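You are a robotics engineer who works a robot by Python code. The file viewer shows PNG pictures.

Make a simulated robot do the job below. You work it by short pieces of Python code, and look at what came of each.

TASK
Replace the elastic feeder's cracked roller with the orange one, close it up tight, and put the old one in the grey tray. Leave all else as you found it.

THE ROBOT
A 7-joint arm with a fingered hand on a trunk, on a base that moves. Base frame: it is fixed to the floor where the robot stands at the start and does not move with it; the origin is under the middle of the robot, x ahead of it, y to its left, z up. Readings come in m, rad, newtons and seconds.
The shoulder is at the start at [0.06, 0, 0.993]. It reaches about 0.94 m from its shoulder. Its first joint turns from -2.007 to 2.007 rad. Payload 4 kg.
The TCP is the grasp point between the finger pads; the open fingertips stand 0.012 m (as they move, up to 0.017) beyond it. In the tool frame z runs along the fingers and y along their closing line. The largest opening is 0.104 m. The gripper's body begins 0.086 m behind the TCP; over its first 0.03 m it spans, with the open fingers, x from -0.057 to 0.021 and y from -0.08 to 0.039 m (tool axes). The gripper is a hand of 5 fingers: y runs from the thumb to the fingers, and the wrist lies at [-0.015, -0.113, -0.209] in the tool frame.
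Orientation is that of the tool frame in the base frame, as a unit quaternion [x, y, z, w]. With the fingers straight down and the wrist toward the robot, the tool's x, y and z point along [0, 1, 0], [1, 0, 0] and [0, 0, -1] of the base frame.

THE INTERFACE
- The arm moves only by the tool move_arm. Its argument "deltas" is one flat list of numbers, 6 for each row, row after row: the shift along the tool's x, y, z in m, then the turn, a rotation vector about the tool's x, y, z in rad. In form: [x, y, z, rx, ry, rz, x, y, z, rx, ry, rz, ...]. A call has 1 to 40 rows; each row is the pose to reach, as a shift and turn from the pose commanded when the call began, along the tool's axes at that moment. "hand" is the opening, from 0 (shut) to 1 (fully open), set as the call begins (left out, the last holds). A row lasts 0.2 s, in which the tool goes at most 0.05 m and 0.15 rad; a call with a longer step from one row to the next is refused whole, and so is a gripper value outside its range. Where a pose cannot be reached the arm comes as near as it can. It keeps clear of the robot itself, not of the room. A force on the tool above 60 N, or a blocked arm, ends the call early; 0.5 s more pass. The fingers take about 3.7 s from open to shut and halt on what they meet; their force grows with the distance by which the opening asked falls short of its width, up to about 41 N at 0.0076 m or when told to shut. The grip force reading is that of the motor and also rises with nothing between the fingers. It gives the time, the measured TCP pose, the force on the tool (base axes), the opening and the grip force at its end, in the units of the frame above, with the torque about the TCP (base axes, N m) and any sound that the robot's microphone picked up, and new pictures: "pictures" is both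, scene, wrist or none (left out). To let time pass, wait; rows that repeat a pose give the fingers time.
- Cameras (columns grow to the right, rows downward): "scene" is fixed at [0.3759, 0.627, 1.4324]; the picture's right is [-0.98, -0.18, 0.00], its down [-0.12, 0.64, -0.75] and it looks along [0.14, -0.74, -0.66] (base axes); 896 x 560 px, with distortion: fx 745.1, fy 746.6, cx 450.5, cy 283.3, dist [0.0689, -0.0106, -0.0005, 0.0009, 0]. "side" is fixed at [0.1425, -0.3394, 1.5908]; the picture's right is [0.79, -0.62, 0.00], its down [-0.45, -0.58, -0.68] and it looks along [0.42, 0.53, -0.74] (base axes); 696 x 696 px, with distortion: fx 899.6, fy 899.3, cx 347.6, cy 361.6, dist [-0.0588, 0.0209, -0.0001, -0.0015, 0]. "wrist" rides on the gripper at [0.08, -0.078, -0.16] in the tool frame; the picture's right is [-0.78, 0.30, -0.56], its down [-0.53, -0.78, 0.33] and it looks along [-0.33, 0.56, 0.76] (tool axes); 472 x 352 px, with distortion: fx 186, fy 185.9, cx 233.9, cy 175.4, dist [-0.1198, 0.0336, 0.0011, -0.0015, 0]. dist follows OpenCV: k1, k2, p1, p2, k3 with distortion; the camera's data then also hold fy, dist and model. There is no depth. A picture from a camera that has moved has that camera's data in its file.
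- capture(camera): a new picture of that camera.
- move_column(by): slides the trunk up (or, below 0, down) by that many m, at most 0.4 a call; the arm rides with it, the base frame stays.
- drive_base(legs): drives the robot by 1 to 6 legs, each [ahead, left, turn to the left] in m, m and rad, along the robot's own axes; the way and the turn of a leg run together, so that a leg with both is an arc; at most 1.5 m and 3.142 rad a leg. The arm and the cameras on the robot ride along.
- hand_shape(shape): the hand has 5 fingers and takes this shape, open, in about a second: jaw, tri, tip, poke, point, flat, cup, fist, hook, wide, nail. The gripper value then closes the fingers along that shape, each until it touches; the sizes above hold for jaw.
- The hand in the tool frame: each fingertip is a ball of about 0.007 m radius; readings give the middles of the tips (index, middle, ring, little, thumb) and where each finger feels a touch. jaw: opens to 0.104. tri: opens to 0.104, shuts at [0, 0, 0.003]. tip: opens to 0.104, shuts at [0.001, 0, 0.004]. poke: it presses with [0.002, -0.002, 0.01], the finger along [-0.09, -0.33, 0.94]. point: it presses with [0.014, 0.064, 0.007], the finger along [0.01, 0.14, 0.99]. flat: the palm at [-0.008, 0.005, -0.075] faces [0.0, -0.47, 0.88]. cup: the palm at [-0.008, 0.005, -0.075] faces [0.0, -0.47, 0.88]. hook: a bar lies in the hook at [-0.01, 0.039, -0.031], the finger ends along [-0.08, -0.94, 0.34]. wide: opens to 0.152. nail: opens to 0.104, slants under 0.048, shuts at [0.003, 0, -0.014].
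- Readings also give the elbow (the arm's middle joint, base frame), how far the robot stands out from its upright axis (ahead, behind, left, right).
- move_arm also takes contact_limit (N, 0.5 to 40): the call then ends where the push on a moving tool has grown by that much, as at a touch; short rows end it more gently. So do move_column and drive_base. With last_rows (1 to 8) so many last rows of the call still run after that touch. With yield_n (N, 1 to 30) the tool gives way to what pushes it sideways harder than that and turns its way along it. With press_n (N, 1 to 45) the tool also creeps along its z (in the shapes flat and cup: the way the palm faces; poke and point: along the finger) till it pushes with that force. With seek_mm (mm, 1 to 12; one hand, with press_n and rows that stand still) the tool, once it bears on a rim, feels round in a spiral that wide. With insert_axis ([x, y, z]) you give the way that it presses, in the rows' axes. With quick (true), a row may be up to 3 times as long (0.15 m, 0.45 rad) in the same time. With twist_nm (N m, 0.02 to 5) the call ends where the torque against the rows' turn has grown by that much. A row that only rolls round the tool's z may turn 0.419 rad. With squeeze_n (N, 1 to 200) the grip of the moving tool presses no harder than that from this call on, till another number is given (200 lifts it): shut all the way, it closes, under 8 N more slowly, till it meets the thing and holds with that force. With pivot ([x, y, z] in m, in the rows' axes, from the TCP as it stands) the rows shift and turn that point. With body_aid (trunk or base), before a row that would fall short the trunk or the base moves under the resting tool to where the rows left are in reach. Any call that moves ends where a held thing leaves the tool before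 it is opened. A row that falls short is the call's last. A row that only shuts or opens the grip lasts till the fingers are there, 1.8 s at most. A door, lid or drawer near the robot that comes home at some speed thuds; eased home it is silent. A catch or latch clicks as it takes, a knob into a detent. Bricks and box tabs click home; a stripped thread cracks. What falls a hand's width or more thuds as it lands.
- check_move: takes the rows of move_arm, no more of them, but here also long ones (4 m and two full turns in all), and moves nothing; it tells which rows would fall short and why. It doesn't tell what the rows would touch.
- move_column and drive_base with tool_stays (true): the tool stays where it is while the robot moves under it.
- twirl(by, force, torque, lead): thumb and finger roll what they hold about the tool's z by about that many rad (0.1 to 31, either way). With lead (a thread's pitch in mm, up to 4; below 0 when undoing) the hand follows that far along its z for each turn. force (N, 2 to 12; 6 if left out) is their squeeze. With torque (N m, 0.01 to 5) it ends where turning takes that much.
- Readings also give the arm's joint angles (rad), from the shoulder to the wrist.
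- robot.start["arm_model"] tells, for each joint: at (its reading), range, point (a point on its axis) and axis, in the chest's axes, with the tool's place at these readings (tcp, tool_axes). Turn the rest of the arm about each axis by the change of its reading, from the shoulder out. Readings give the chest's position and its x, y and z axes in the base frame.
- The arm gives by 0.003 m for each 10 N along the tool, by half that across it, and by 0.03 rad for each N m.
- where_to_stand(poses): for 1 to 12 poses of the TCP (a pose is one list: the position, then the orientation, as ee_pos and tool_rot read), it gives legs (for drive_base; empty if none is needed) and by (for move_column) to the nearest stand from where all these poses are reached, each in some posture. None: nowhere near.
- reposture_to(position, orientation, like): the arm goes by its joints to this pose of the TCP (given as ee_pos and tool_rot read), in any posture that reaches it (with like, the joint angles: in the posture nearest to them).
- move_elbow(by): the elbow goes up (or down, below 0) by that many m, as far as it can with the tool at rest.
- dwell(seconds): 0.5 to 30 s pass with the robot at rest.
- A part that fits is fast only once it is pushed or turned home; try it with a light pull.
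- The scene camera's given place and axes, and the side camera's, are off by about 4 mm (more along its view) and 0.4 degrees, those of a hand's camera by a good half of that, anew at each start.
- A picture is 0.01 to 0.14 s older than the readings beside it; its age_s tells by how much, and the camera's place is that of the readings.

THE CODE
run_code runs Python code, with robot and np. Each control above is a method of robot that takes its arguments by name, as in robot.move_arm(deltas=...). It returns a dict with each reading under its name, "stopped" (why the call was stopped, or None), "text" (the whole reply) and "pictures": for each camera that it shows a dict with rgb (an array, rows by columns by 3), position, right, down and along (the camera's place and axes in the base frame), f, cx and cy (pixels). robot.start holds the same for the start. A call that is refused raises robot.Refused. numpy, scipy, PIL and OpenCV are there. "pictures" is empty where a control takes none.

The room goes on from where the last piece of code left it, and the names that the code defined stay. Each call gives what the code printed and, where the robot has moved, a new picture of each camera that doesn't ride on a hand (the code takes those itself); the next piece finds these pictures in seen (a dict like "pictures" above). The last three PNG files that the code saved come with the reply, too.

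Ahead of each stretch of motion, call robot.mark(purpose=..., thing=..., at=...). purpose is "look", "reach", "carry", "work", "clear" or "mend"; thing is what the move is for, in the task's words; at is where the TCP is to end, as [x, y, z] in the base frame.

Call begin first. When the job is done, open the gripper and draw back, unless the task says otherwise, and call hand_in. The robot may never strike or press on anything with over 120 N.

Request:
begin()

```text
The code runs in /workdir/runs/start0.
t: 0.0
ee_pos: [0.344, -0.2266, 0.9716]
tool_rot: [0.707, 0.707, -0.001, 0.0]
force: [-1.0, 0.6, -0.3]
ft_torque: [0.02, -0.02, 0.0]
finger_gap: 0.1038
grip_force: 0.0
shape: jaw
fingertips: [[0.0057, 0.0582, 0.0036], [-0.0111, 0.0585, 0.0034], [-0.0276, 0.059, 0.0], [-0.0428, 0.0573, -0.019], [-0.001, -0.0588, 0.0019]]
joint angles: [0.625, -0.045, -0.325, 2.093, -2.429, -0.819, 1.763]
elbow: [0.0464, 0.008, 1.3436]
trunk travel left (down, up): [-0.573, 0.417]
robot x, y, heading: [-0.0021, 0.0031, -0.003]
stands out: [0.42, 0.276, 0.276, 0.294]
chest position: [0.0012, -0.0003, 0.9922]
chest axes: [[1.0, 0.0, -0.0004], [0.0, 1.0, -0.0001], [0.0004, 0.0001, 1.0]]
at 0 s; pictures: scene, side
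```

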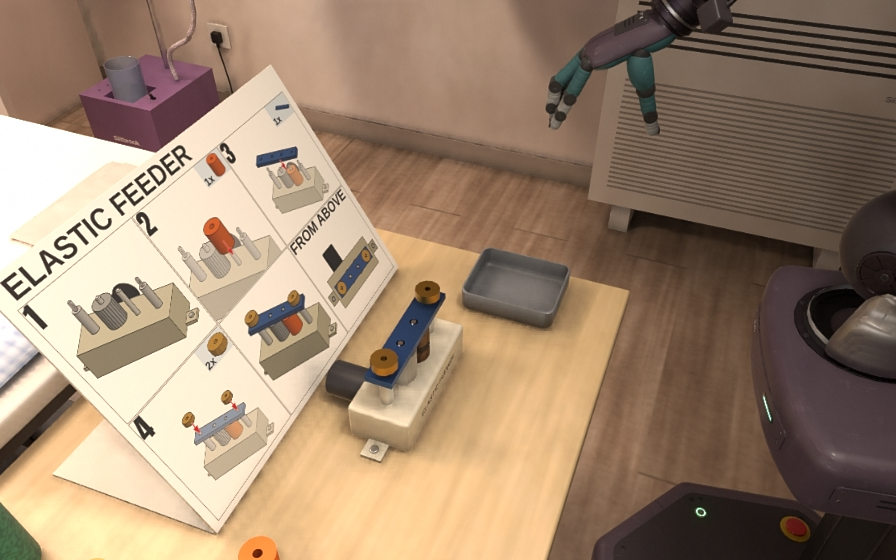

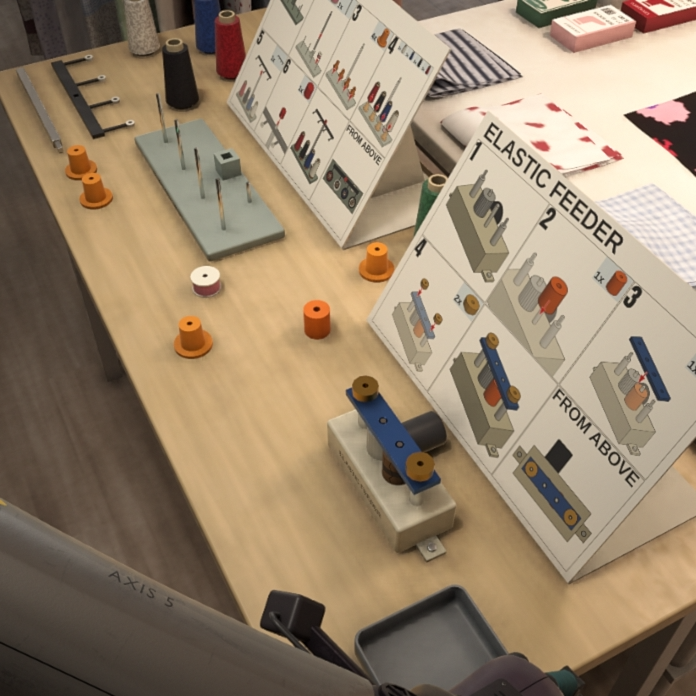

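```python
import cv2, json
from PIL import Image
S=robot.start
print(S.keys())
print(S['arm_model'])
for k,v in S['pictures'].items():
    print(k,{a:(b if a!='rgb' else b.shape) for a,b in v.items()})
def crop(p,x0,y0,x1,y1,s,fn):
    im=Image.fromarray(p['rgb'] if isinstance(p,dict) else p).crop((x0,y0,x1,y1)).resize(((x1-x0)*s,(y1-y0)*s),Image.BICUBIC)
    im.save(fn)
crop(S['pictures']['scene'],310,260,490,470,5,'a.png')
crop(S['pictures']['side'],300,360,480,570,5,'b.png')
crop(S['pictures']['scene'],0,50,410,540,3,'c.png')
```

```text
dict_keys(['stopped', 'text', 't', 'ee_pos', 'tool_rot', 'force', 'ft_torque', 'finger_gap', 'grip_force', 'shape', 'fingertips', 'joint angles', 'elbow', 'trunk travel left (down, up)', 'robot x, y, heading', 'stands out', 'chest position', 'chest axes', 'pictures', 'arm_model'])
{'at': [0.6243, -0.04468, -0.32393, 2.09317, -2.4288, -0.81838, 1.76331], 'range': [[-1.95477, 1.95477], [-0.31416, 2.70526], [-2.56563, 2.56563], [0.03491, 2.6529], [-2.86234, 2.86234], [-2.00713, 2.00713], [-3.00197, 3.00197]], 'point': [[0.0596, -0.0001, -0.0999], [0.0596, -0.0001, 0.0001], [0.0557, 0.0026, 0.105], [0.0468, 0.0089, 0.3498], [0.1054, -0.0713, 0.2981], [0.2298, -0.2418, 0.1882], [0.272, -0.2418, 0.1323]], 'axis': [[0.0004, 0.0001, -1.0], [0.5845, 0.8114, 0.0003], [-0.0366, 0.0259, 0.999], [0.8121, 0.5834, 0.0146], [0.523, -0.7164, -0.4617], [-0.7837, -0.1912, -0.591], [0.6021, 0.0002, -0.7984]], 'slides': [False, False, False, False, False, False, False], 'tcp': [0.3434, -0.2268, -0.021], 'tool_axes': [[0.0, 1.0, 0.0002], [1.0, 0.0, 0.0004], [0.0004, 0.0002, -1.0]]}
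scene {'position': array([0.3759, 0.627 , 1.4324]), 'right': array([-0.9827, -0.185 ,  0.    ]), 'down': array([-0.1214,  0.6445, -0.7549]), 'along': array([ 0.1397, -0.7419, -0.6558]), 'f': 745.1, 'cx': 450.5, 'cy': 283.3, 'fy': 746.6, 'dist': array([ 0.0689, -0.0106, -0.0005,  0.0009,  0.    ]), 'model': 'radial', 'age_s': 0.096, 'rgb': (560, 896, 3)}
wrist {'position': array([ 0.2666, -0.1474,  1.1304]), 'right': array([ 0.2973, -0.7763,  0.5559]), 'down': array([-0.7772, -0.5349, -0.3314]), 'along': array([ 0.5546, -0.3336, -0.7624]), 'f': 186.0, 'cx': 233.9, 'cy': 175.4, 'fy': 185.9, 'dist': array([-0.1198,  0.0336,  0.0011, -0.0015,  0.    ]), 'model': 'radial', 'age_s': 0.041, 'rgb': (352, 472, 3)}
side {'position': array([ 0.1425, -0.3394,  1.5908]), 'right': array([ 0.7874, -0.6164,  0.    ]), 'down': array([-0.4547, -0.5809, -0.6751]), 'along': array([ 0.4161,  0.5316, -0.7377]), 'f': 899.6, 'cx': 347.6, 'cy': 361.6, 'fy': 899.3, 'dist': array([-0.0588,  0.0209, -0.0001, -0.0015,  0.    ]), 'model': 'radial', 'age_s': 0.088, 'rgb': (696, 696, 3)}
at 0 s; pictures: a.png, b.png, c.png
```

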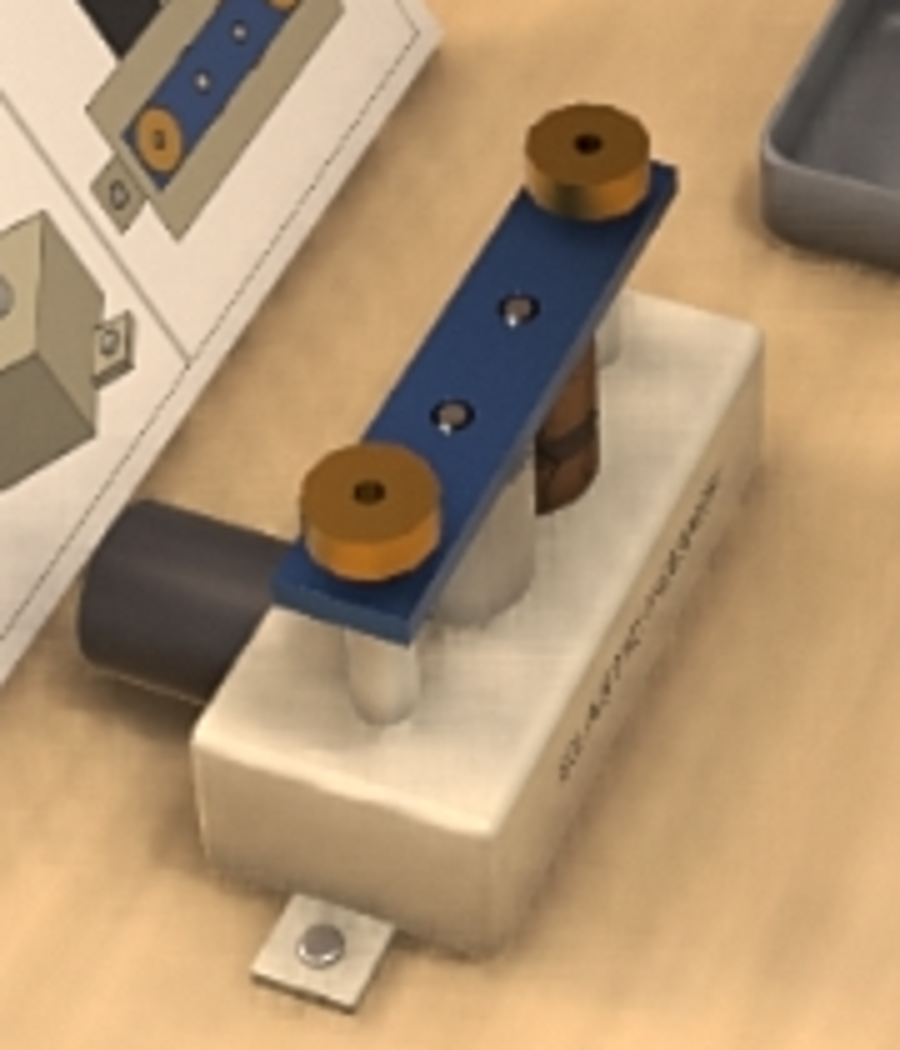

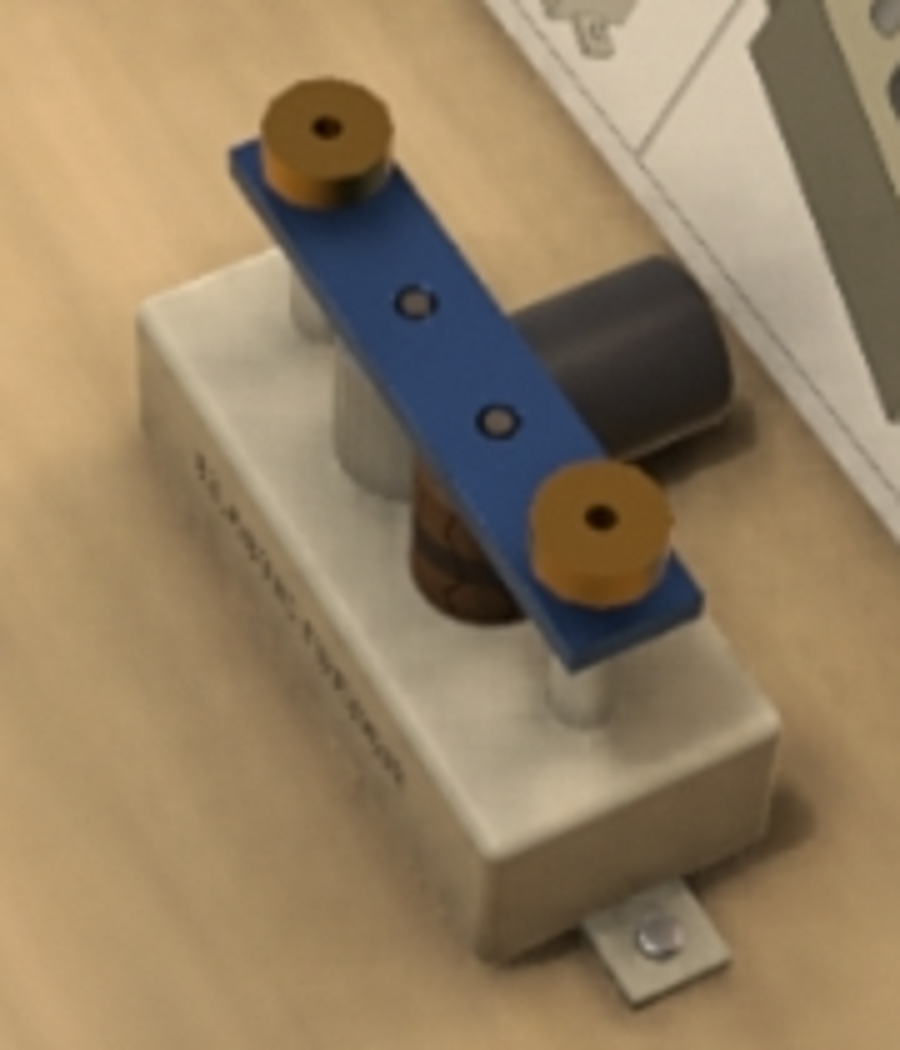

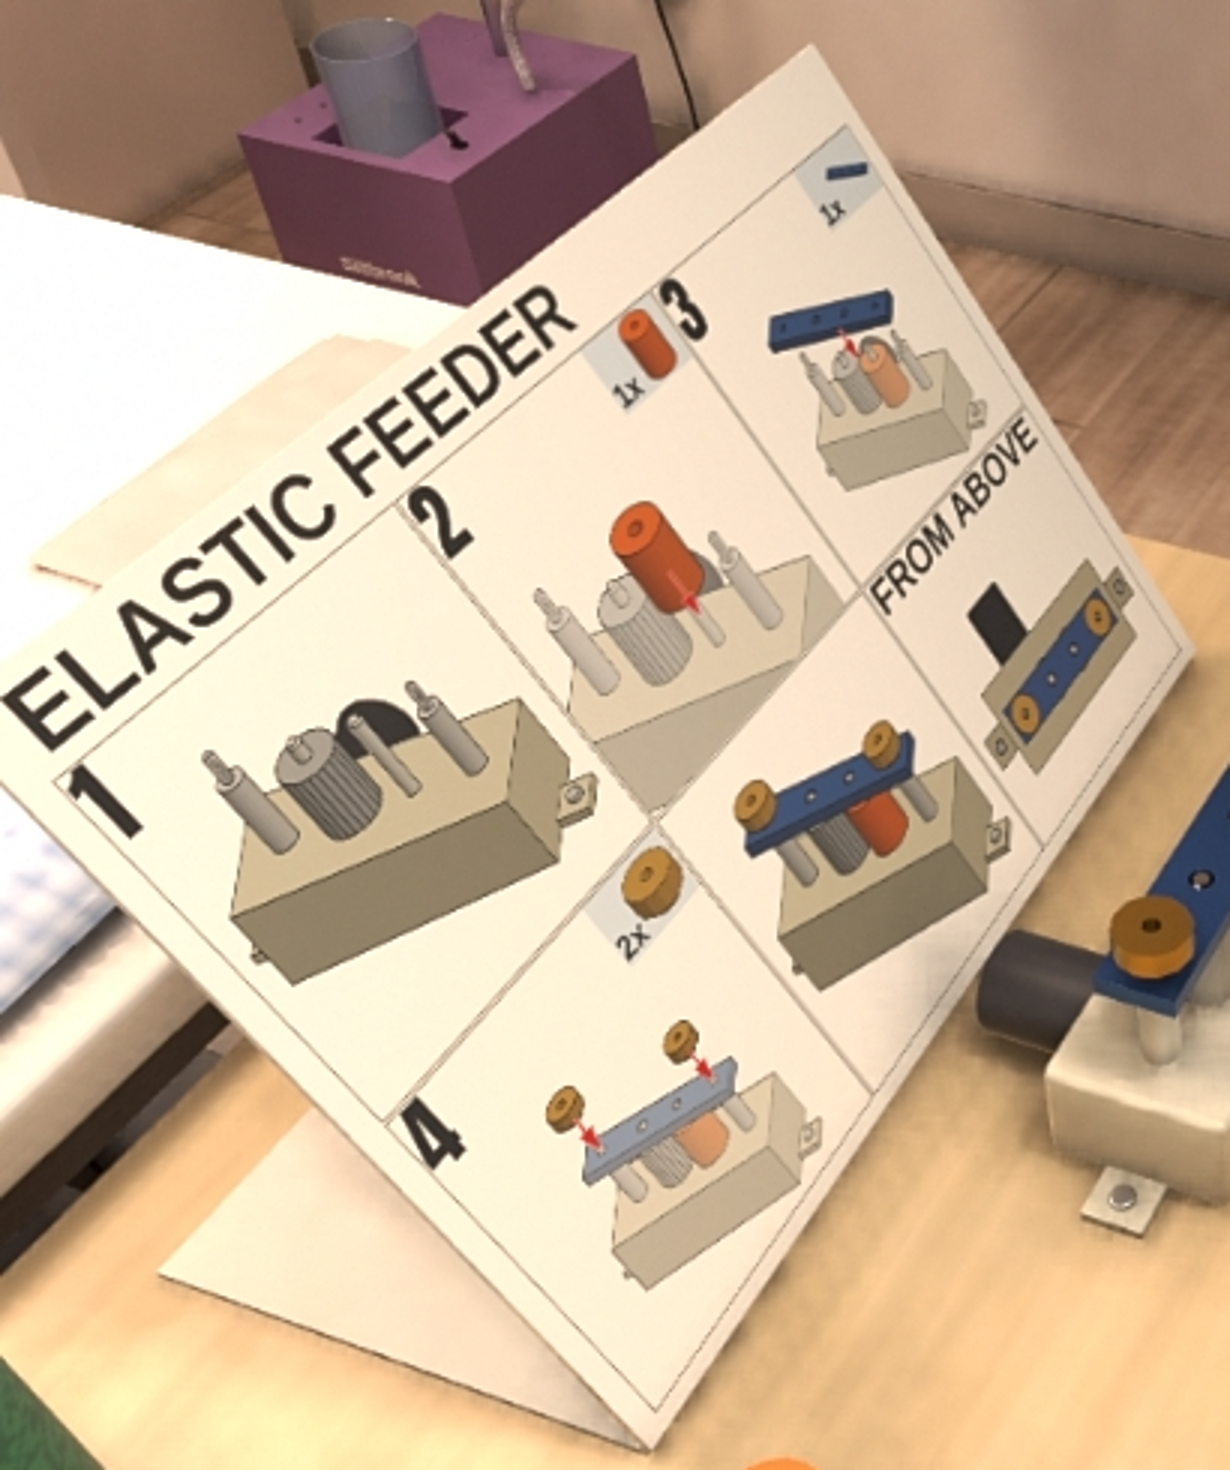

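```python
from scipy.spatial.transform import Rotation as Rot
from scipy.optimize import least_squares
def camR(c):
    M=np.array([c['right'],c['down'],c['along']],float)
    u,s,vt=np.linalg.svd(M); return u@vt
def K(c): return np.array([[c['f'],0,c['cx']],[0,c['fy'],c['cy']],[0,0,1.]])
def proj(c,P):
    P=np.atleast_2d(np.array(P,float))
    X=(P-c['position'])@camR(c).T
    uv,_=cv2.projectPoints(X,np.zeros(3),np.zeros(3),K(c),np.array(c['dist'],float))
    return uv.reshape(-1,2)
def ray(c,uv):
    n=cv2.undistortPointsIter(np.array(uv,float).reshape(1,1,2),K(c),np.array(c['dist'],float),None,None,(3,100,1e-9)).ravel()
    d=camR(c).T@np.array([n[0],n[1],1]); return d/np.linalg.norm(d)
def tri(obs):
    A=np.zeros((3,3));b=np.zeros(3)
    for c,uv in obs:
        d=ray(c,uv);M=np.eye(3)-np.outer(d,d);A+=M;b+=M@c['position']
    P=np.linalg.solve(A,b)
    return P,[np.round(proj(c,P)[0]-np.array(uv),2) for c,uv in obs]
def onz(c,uv,z):
    d=ray(c,uv);return c['position']+d*(z-c['position'][2])/d[2]
def cap(name,n=1):
    ims=[]
    for i in range(n):
        r=robot.capture(camera=name); p=r['pictures'][name]; ims.append(p['rgb'].astype(float))
    p=dict(p);p['rgb']=np.clip(np.mean(ims,0)+.5,0,255).astype(np.uint8);return p
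sc=cap('scene',6);sd=cap('side',6);wr=cap('wrist',4)
sc0,sd0,wr0=sc,sd,wr
def A_(x,y): return (310+(x+.5)/5-.5,260+(y+.5)/5-.5)
def B_(x,y): return (300+(x+.5)/5-.5,360+(y+.5)/5-.5)
pts={'nutL':(A_(369,492),B_(326,127)),'nutR':(A_(588,144),B_(601,516)),'pinL':(A_(453,414),B_(416,302)),'pinR':(A_(518,309),B_(497,421)),
'plate L near':(A_(409,619),B_(231,153)),'plate R near':(A_(677,168),B_(574,650)),'boxLnear':(A_(490,830),B_(139,308)),'boxRnear':(A_(760,327),B_(493,856)),
'orange':((258,551),(317,307.5)),'card corner':((397,268),(570,581)),'card c2':((217,532),(369,321)),'cardtop':((270.5,65),(0,0))}
for k,(a,b) in pts.items():
    P,e=tri([(sc,a),(sd,b)]);print(k,P.round(4),e)
crop(wr,0,0,472,352,3,'a.png')
crop(sd,150,220,420,400,5,'b.png')
crop(sc,200,480,320,560,8,'c.png')
print(robot.capture(camera='scene')['text'])
```

```text
nutL [0.5362 0.1327 0.8846] [array([1.23, 0.72]), array([ 1.11, -0.82])]
nutR [0.5151 0.0219 0.8851] [array([0.92, 0.54]), array([ 0.99, -0.73])]
pinL [0.5291 0.0941 0.8696] [array([1.04, 0.61]), array([ 1.  , -0.73])]
pinR [0.5226 0.0605 0.8695] [array([1.11, 0.65]), array([ 1.12, -0.82])]
plate L near [0.5246 0.1501 0.8685] [array([1.11, 0.63]), array([ 0.98, -0.7 ])]
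plate R near [0.4978 0.009  0.8698] [array([0.66, 0.38]), array([ 0.73, -0.52])]
boxLnear [0.5073 0.1606 0.8191] [array([1.22, 0.66]), array([ 1.08, -0.71])]
boxRnear [0.4782 0.0057 0.8197] [array([1.14, 0.61]), array([ 1.27, -0.85])]
orange [0.6077 0.3152 0.8143] [array([0.88, 0.51]), array([ 0.58, -0.44])]
card corner [ 0.5922 -0.1285  0.78  ] [array([0.27, 0.17]), array([ 0.34, -0.26])]
card c2 [0.6673 0.2853 0.7777] [array([0.95, 0.56]), array([ 0.64, -0.52])]
cardtop [0.4159 0.4195 1.2887] [array([177.19, 129.73]), array([ 45.5 , -69.83])]
taken
at 0 s; pictures: a.png, b.png, c.png
```

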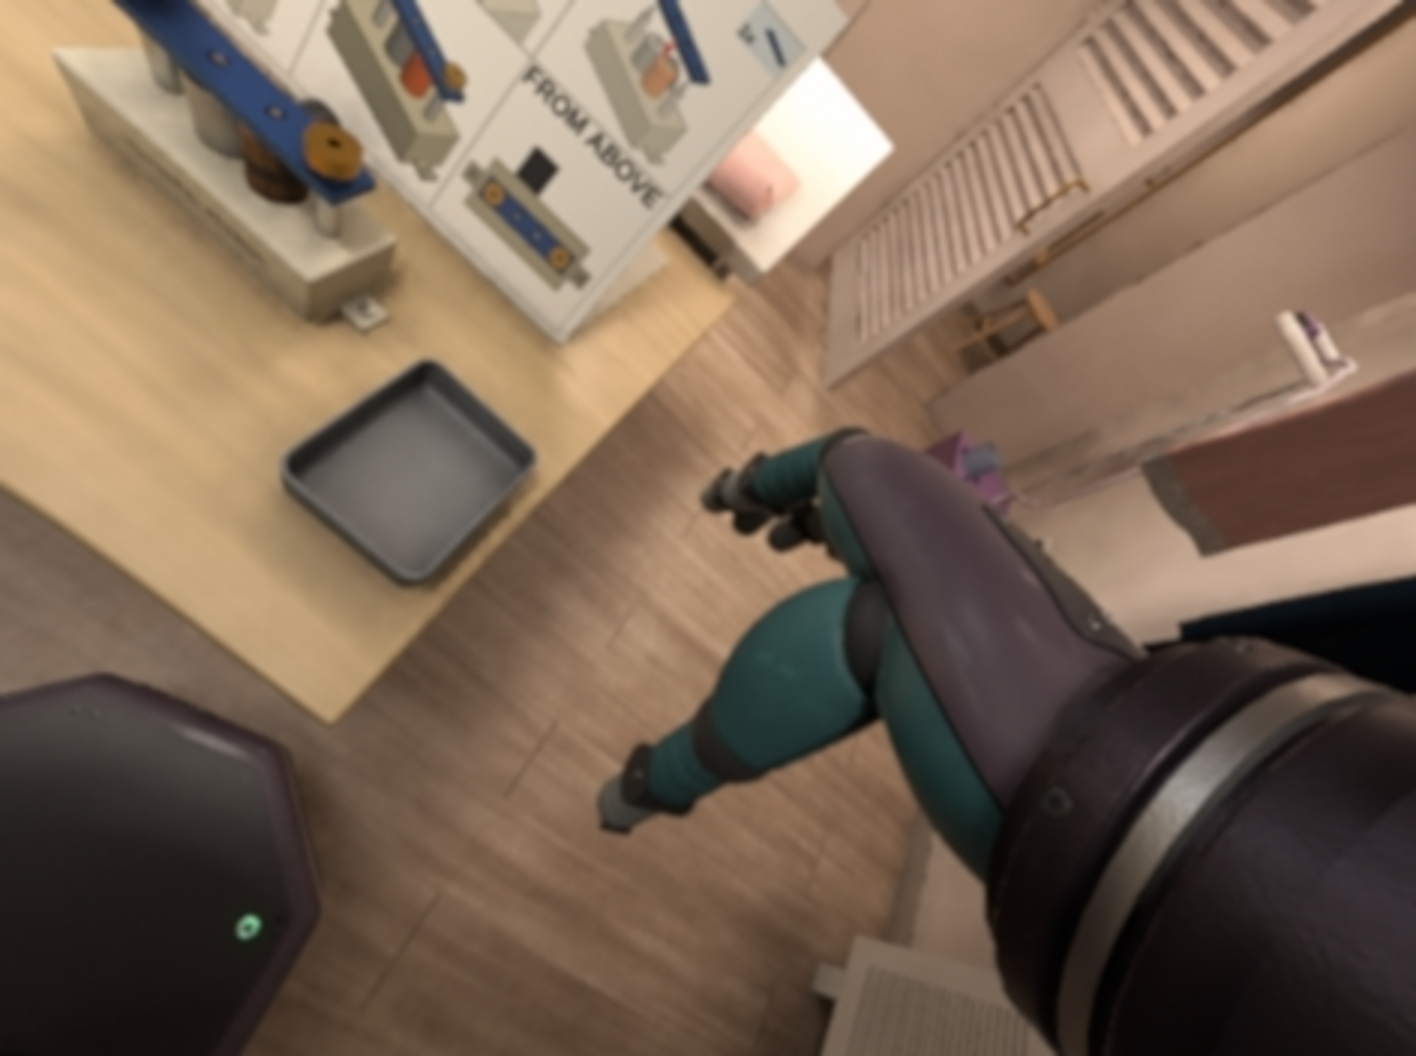

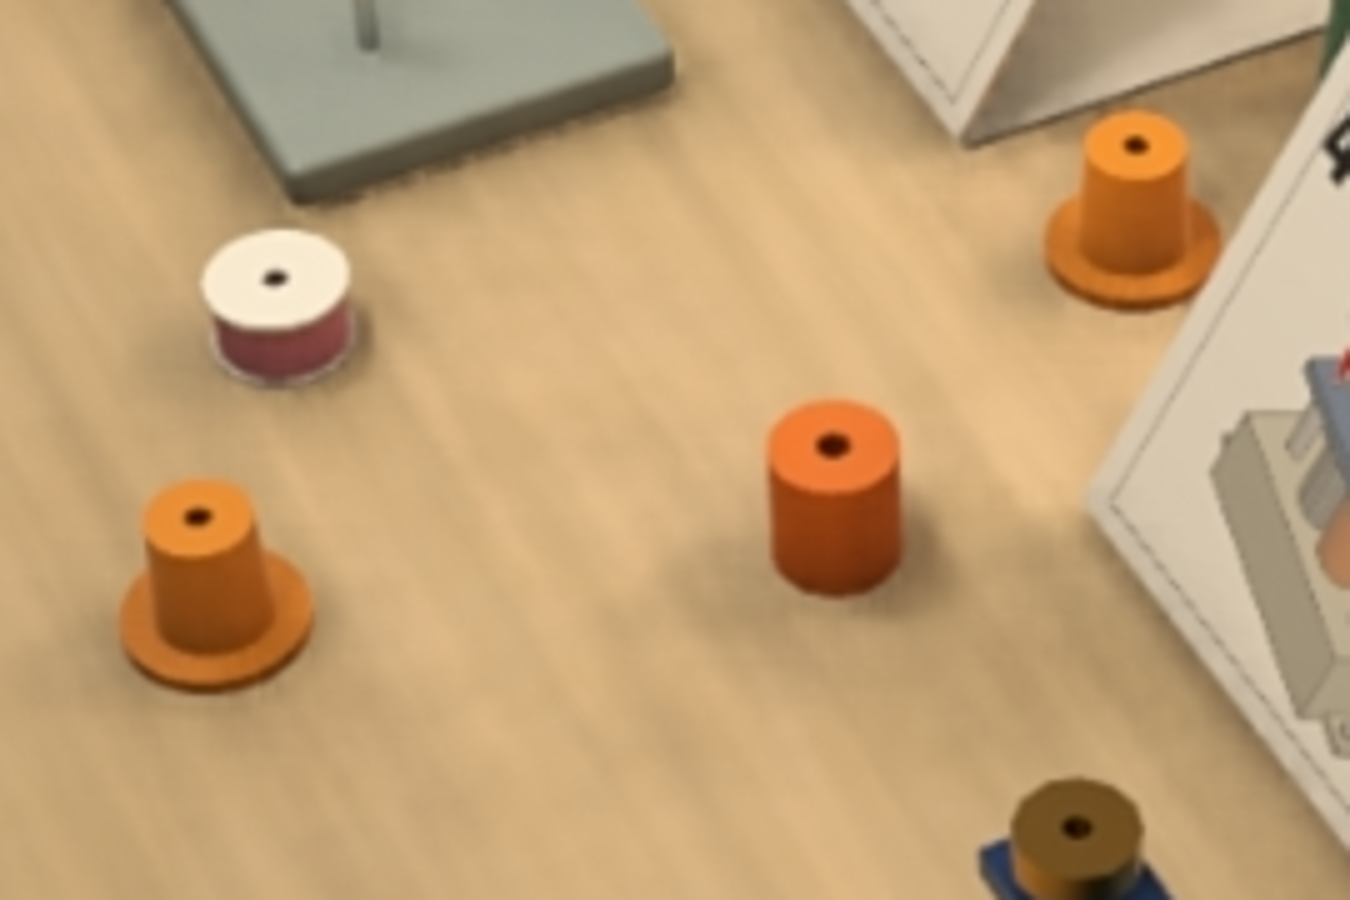

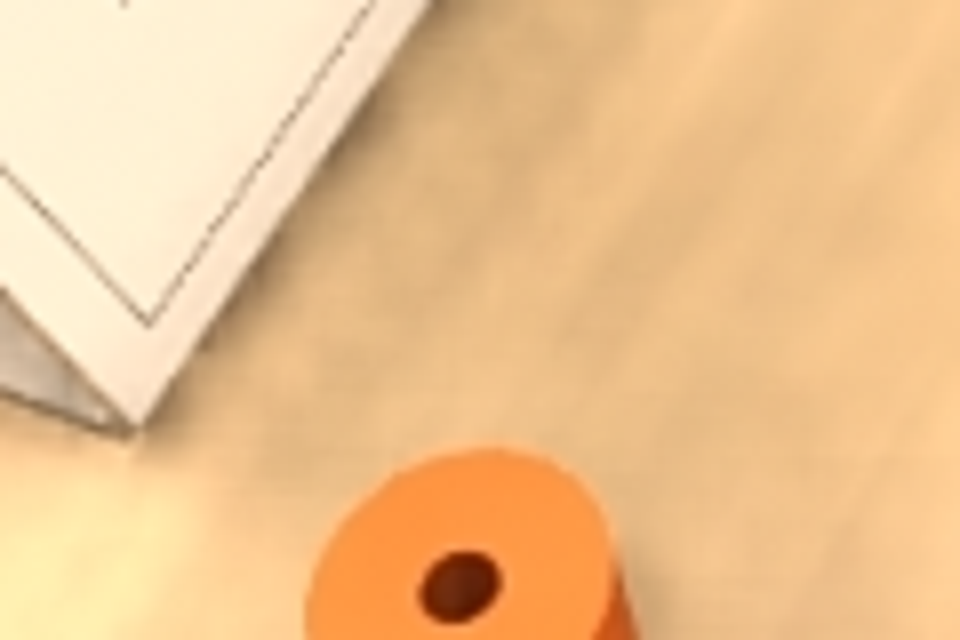

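```python
from PIL import ImageDraw
def tips_w(r):
    return np.array(r['ee_pos'])+Rot.from_quat(r['tool_rot']).apply(np.array(r['fingertips']))
def view(c,x0,y0,x1,y1,s,fn=None,pts=(),balls=(),circles=(),lines=(),gain=1.0):
    x0,y0,x1,y1=map(int,(x0,y0,x1,y1))
    a=np.clip(c['rgb'].astype(float)*gain,0,255).astype(np.uint8)
    im=Image.fromarray(a).crop((x0,y0,x1,y1)).resize(((x1-x0)*s,(y1-y0)*s),Image.BICUBIC)
    d=ImageDraw.Draw(im)
    T=lambda uv:((uv[0]-x0+.5)*s-.5,(uv[1]-y0+.5)*s-.5)
    for P in pts:
        u,v=T(proj(c,P)[0]);d.line([u-5,v,u+5,v],fill=(255,0,0));d.line([u,v-5,u,v+5],fill=(255,0,0))
    for P,rad in balls:
        u,v=T(proj(c,P)[0]);rr=rad*c['f']/np.dot(np.array(P)-c['position'],c['along'])*s
        d.ellipse([u-rr,v-rr,u+rr,v+rr],outline=(0,255,0))
    for P,rad in circles:
        th=np.linspace(0,2*np.pi,60);Q=np.array(P)+rad*np.c_[np.cos(th),np.sin(th),0*th]
        d.line([T(q) for q in proj(c,Q)],fill=(0,255,255))
    for L in lines:
        d.line([T(q) for q in proj(c,np.array(L))],fill=(255,0,255))
    if fn: im.save(fn)
    return im
def around(c,P,h,s,fn=None,**k):
    u,v=np.round(proj(c,P)[0]).astype(int)
    print('crop origin',u-h,v-h,'scale',s)
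    return view(c,u-h,v-h,u+h,v+h,s,fn,**k)
tw=tips_w(S)
view(sc,530,40,680,150,8,'a.png',balls=[(p,.007) for p in tw])
view(wr,180,130,310,290,7,'b.png',balls=[(p,.007) for p in tw],pts=[],gain=1.5)
view(wr,0,0,200,200,6,'c.png',pts=[[0.5151,0.0219,0.8851],[0.5291,0.0941,0.8696],[0.5226,0.0605,0.8695],[0.5922,-0.1285,0.78],[0.4782,0.0057,0.8197],[0.5073,0.1606,0.8191]])
for k,(a,b) in {'n1':((36,318),(477,150)),'n2':((147,224),(549,215)),'n3':((229,153),(633,296)),'n4':((146,429),(419,247)),'trayFL':((464,288),(457,587)),'trayNL':((551,314),(356,637))}.items():
    P,e=tri([(sc,a),(sd,b)]);print(k,P.round(4),e)
for uv in [(464,288),(551,314),(570,268),(487,249)]: print(onz(sc,uv,0.803).round(3))
for uv in [(628,290),(549,559)]: print('table edge',onz(sc,uv,0.778).round(3))
```

```text
n1 [0.7902 0.249  1.0047] [array([1.05, 0.76]), array([ 0.52, -0.7 ])]
n2 [0.7647 0.1151 1.0069] [array([0.16, 0.14]), array([ 0.11, -0.14])]
n3 [ 0.7394 -0.0189  1.0069] [array([0.98, 0.88]), array([ 0.92, -1.08])]
n4 [0.7217 0.2601 0.8898] [array([1.29, 0.83]), array([ 0.78, -0.8 ])]
trayFL [ 0.4881 -0.0723  0.808 ] [array([1.6 , 0.87]), array([ 1.96, -1.36])]
trayNL [ 0.3783 -0.0507  0.8038] [array([-0.18, -0.08]), array([-0.23,  0.13])]
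[ 0.491 -0.079  0.803]
[ 0.378 -0.051  0.803]
[ 0.361 -0.144  0.803]
[ 0.474 -0.164  0.803]
table edge [ 0.283 -0.143  0.778]
table edge [0.353 0.255 0.778]
at 0 s; pictures: a.png, b.png, c.png
```

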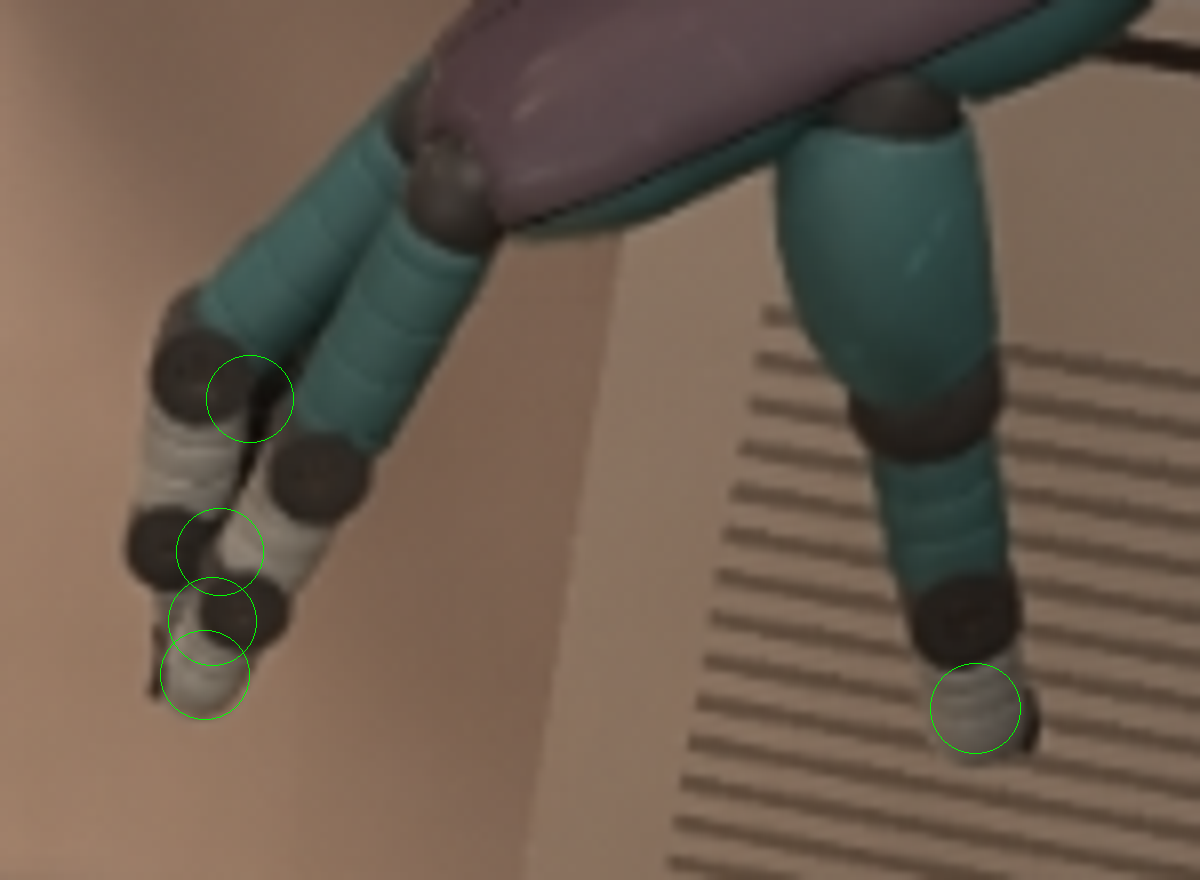

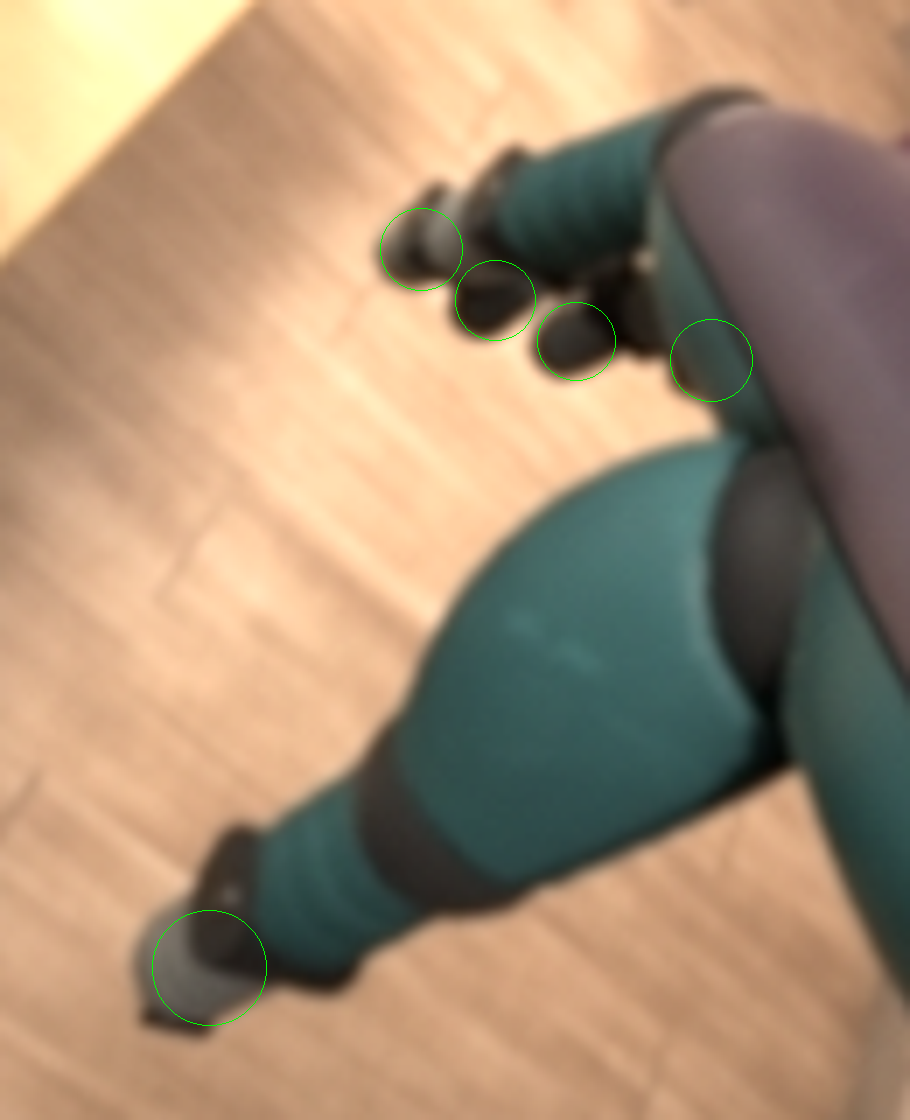

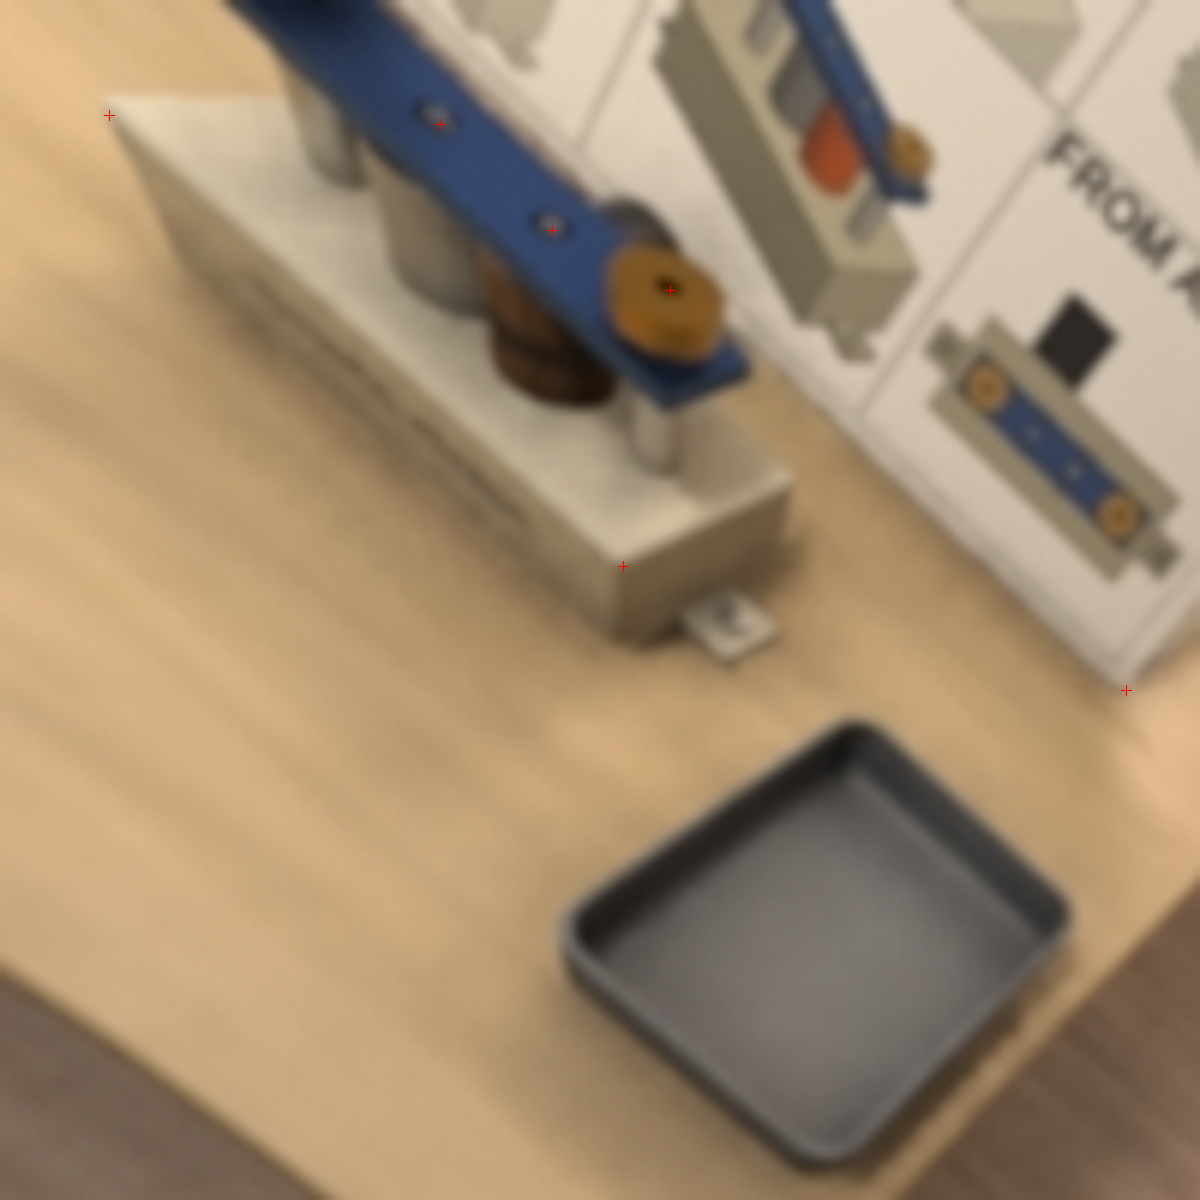

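```python
from scipy.spatial.transform import Slerp
R0=Rot.from_matrix(np.array([[0,1,0],[1,0,0],[0,0,-1.]]).T)
def Ryaw(deg): return Rot.from_euler('z',deg,degrees=True)*R0
YAW=-10.8
RW=Ryaw(YAW)
U=np.array([-np.sin(np.radians(YAW)),np.cos(np.radians(YAW)),0]); N=np.array([np.cos(np.radians(YAW)),np.sin(np.radians(YAW)),0]); Z=np.array([0,0,1.])
cmd={'p':np.array(S['ee_pos'],float),'R':Rot.from_quat(S['tool_rot'])}
last={'r':S}
def rows_of(poses):
    out=[]
    for p,R in poses:
        out+=list(cmd['R'].inv().apply(np.array(p)-cmd['p']))+list((cmd['R'].inv()*R).as_rotvec())
    return [float(x) for x in out]
def path(wps,R=None,v=0.04,blend=0.03,vend=None,vstart=None,w=0.12):
    # rounded polyline through waypoints, eased at both ends
    P=[cmd['p']]+[np.array(q,float) for q in wps]
    R=R or cmd['R']
    D=[P[0]]
    for i in range(1,len(P)-1):
        a,b,c=P[i-1],P[i],P[i+1];la=np.linalg.norm(b-a);lc=np.linalg.norm(c-b)
        ra=min(blend,la*.5);rc=min(blend,lc*.5)
        s=b+(a-b)/la*ra;e=b+(c-b)/lc*rc
        for t in np.linspace(0,1,12): D.append((1-t)**2*s+2*t*(1-t)*b+t*t*e)
    D.append(P[-1]);D=np.array(D)
    s=np.r_[0,np.cumsum(np.linalg.norm(np.diff(D,axis=0),axis=1))];L=s[-1]
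    ang=(cmd['R'].inv()*R).magnitude()
    vs=vstart or min(v,0.01);ve=vend or min(v,0.006);acc=0.012
    g=np.linspace(0,L,400);vel=np.minimum(v,np.minimum(np.sqrt(vs**2+2*acc*g),np.sqrt(ve**2+2*acc*(L-g))))
    T=np.r_[0,np.cumsum(np.diff(g)/vel[1:])]
    n=int(max(1,np.ceil(T[-1]),np.ceil(ang/w)))
    sl=Slerp([0,1],Rot.concatenate([cmd['R'],R]))
    out=[]
    for k in range(1,n+1):
        sk=np.interp(k/n*T[-1],T,g) if L>1e-9 else 0
        out.append((np.array([np.interp(sk,s,D[:,j]) for j in range(3)]),sl(k/n)))
    return out
def sync(r):
    cmd['p']=np.array(r['ee_pos'],float);cmd['R']=Rot.from_quat(r['tool_rot'])
def run(poses,show=True,**k):
    r=robot.move_arm(deltas=rows_of(poses),**k)
    last['r']=r
    if r['stopped'] or 'press_n' in k or 'yield_n' in k: sync(r)
    else: cmd['p'],cmd['R']=np.array(poses[-1][0],float),poses[-1][1]
    if show: print(r['text']);print('cmd',cmd['p'].round(4),'err mm',((np.array(r['ee_pos'])-cmd['p'])*1e3).round(1))
    return r
def go(wps,R=None,v=0.04,blend=0.03,hold=0,vend=None,vstart=None,**k):
    ps=path(wps,R,v,blend,vend,vstart);ps+= [ps[-1]]*hold
    return run(ps,**k)
def mark(purpose,thing,at): robot.mark(purpose=purpose,thing=thing,at=[float(x) for x in at])
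nutR=np.array([0.5151,0.0219,0.885]);nutL=np.array([0.5362,0.1327,0.885])
test=[nutR+[0,0,.03],nutR,[0.42,0.04,0.79],nutL,[0.45,0.2,0.79],[0.5226,0.0605,0.85],[0.426,-0.11,0.82],[0.6077,0.3152,0.81]]
print(robot.check_move(deltas=rows_of([(p,RW) for p in test]))['text'])
around(sc,nutL,30,14,'a.png',circles=[(nutL+[0.0012,0,0],.014),(nutL+[0.0012,0,-.012],.014)])
around(sd,nutR,30,14,'b.png',circles=[(nutR+[-0.0012,0,0],.014),(nutR+[-0.0012,0,-.012],.014)])
o=np.array([0.6072,0.3152,0.8143])
around(sd,o,40,12,'c.png',circles=[(o,.016),(o+[0,0,-.036],.016),(o,.004)])
```

```text
would fall short: row 1, 2, 3, 4, 5, 6, 7, 8 (row 1: joint 1, 2 at its end (1 is at the shoulder); short by 0.063 m and 0.052 rad; another posture of the arm reaches the last pose; with body_aid the robot looks for a place from which the rows are in reach)
fingertips at the last pose, as now bent (base frame): [[0.666, 0.31, 0.808], [0.664, 0.294, 0.807], [0.66, 0.277, 0.811], [0.656, 0.262, 0.83], [0.55, 0.326, 0.809]]
crop origin 355 328 scale 14
crop origin 391 432 scale 14
crop origin 277 267 scale 12
at 0 s; pictures: scene, side, a.png, b.png, c.png
```

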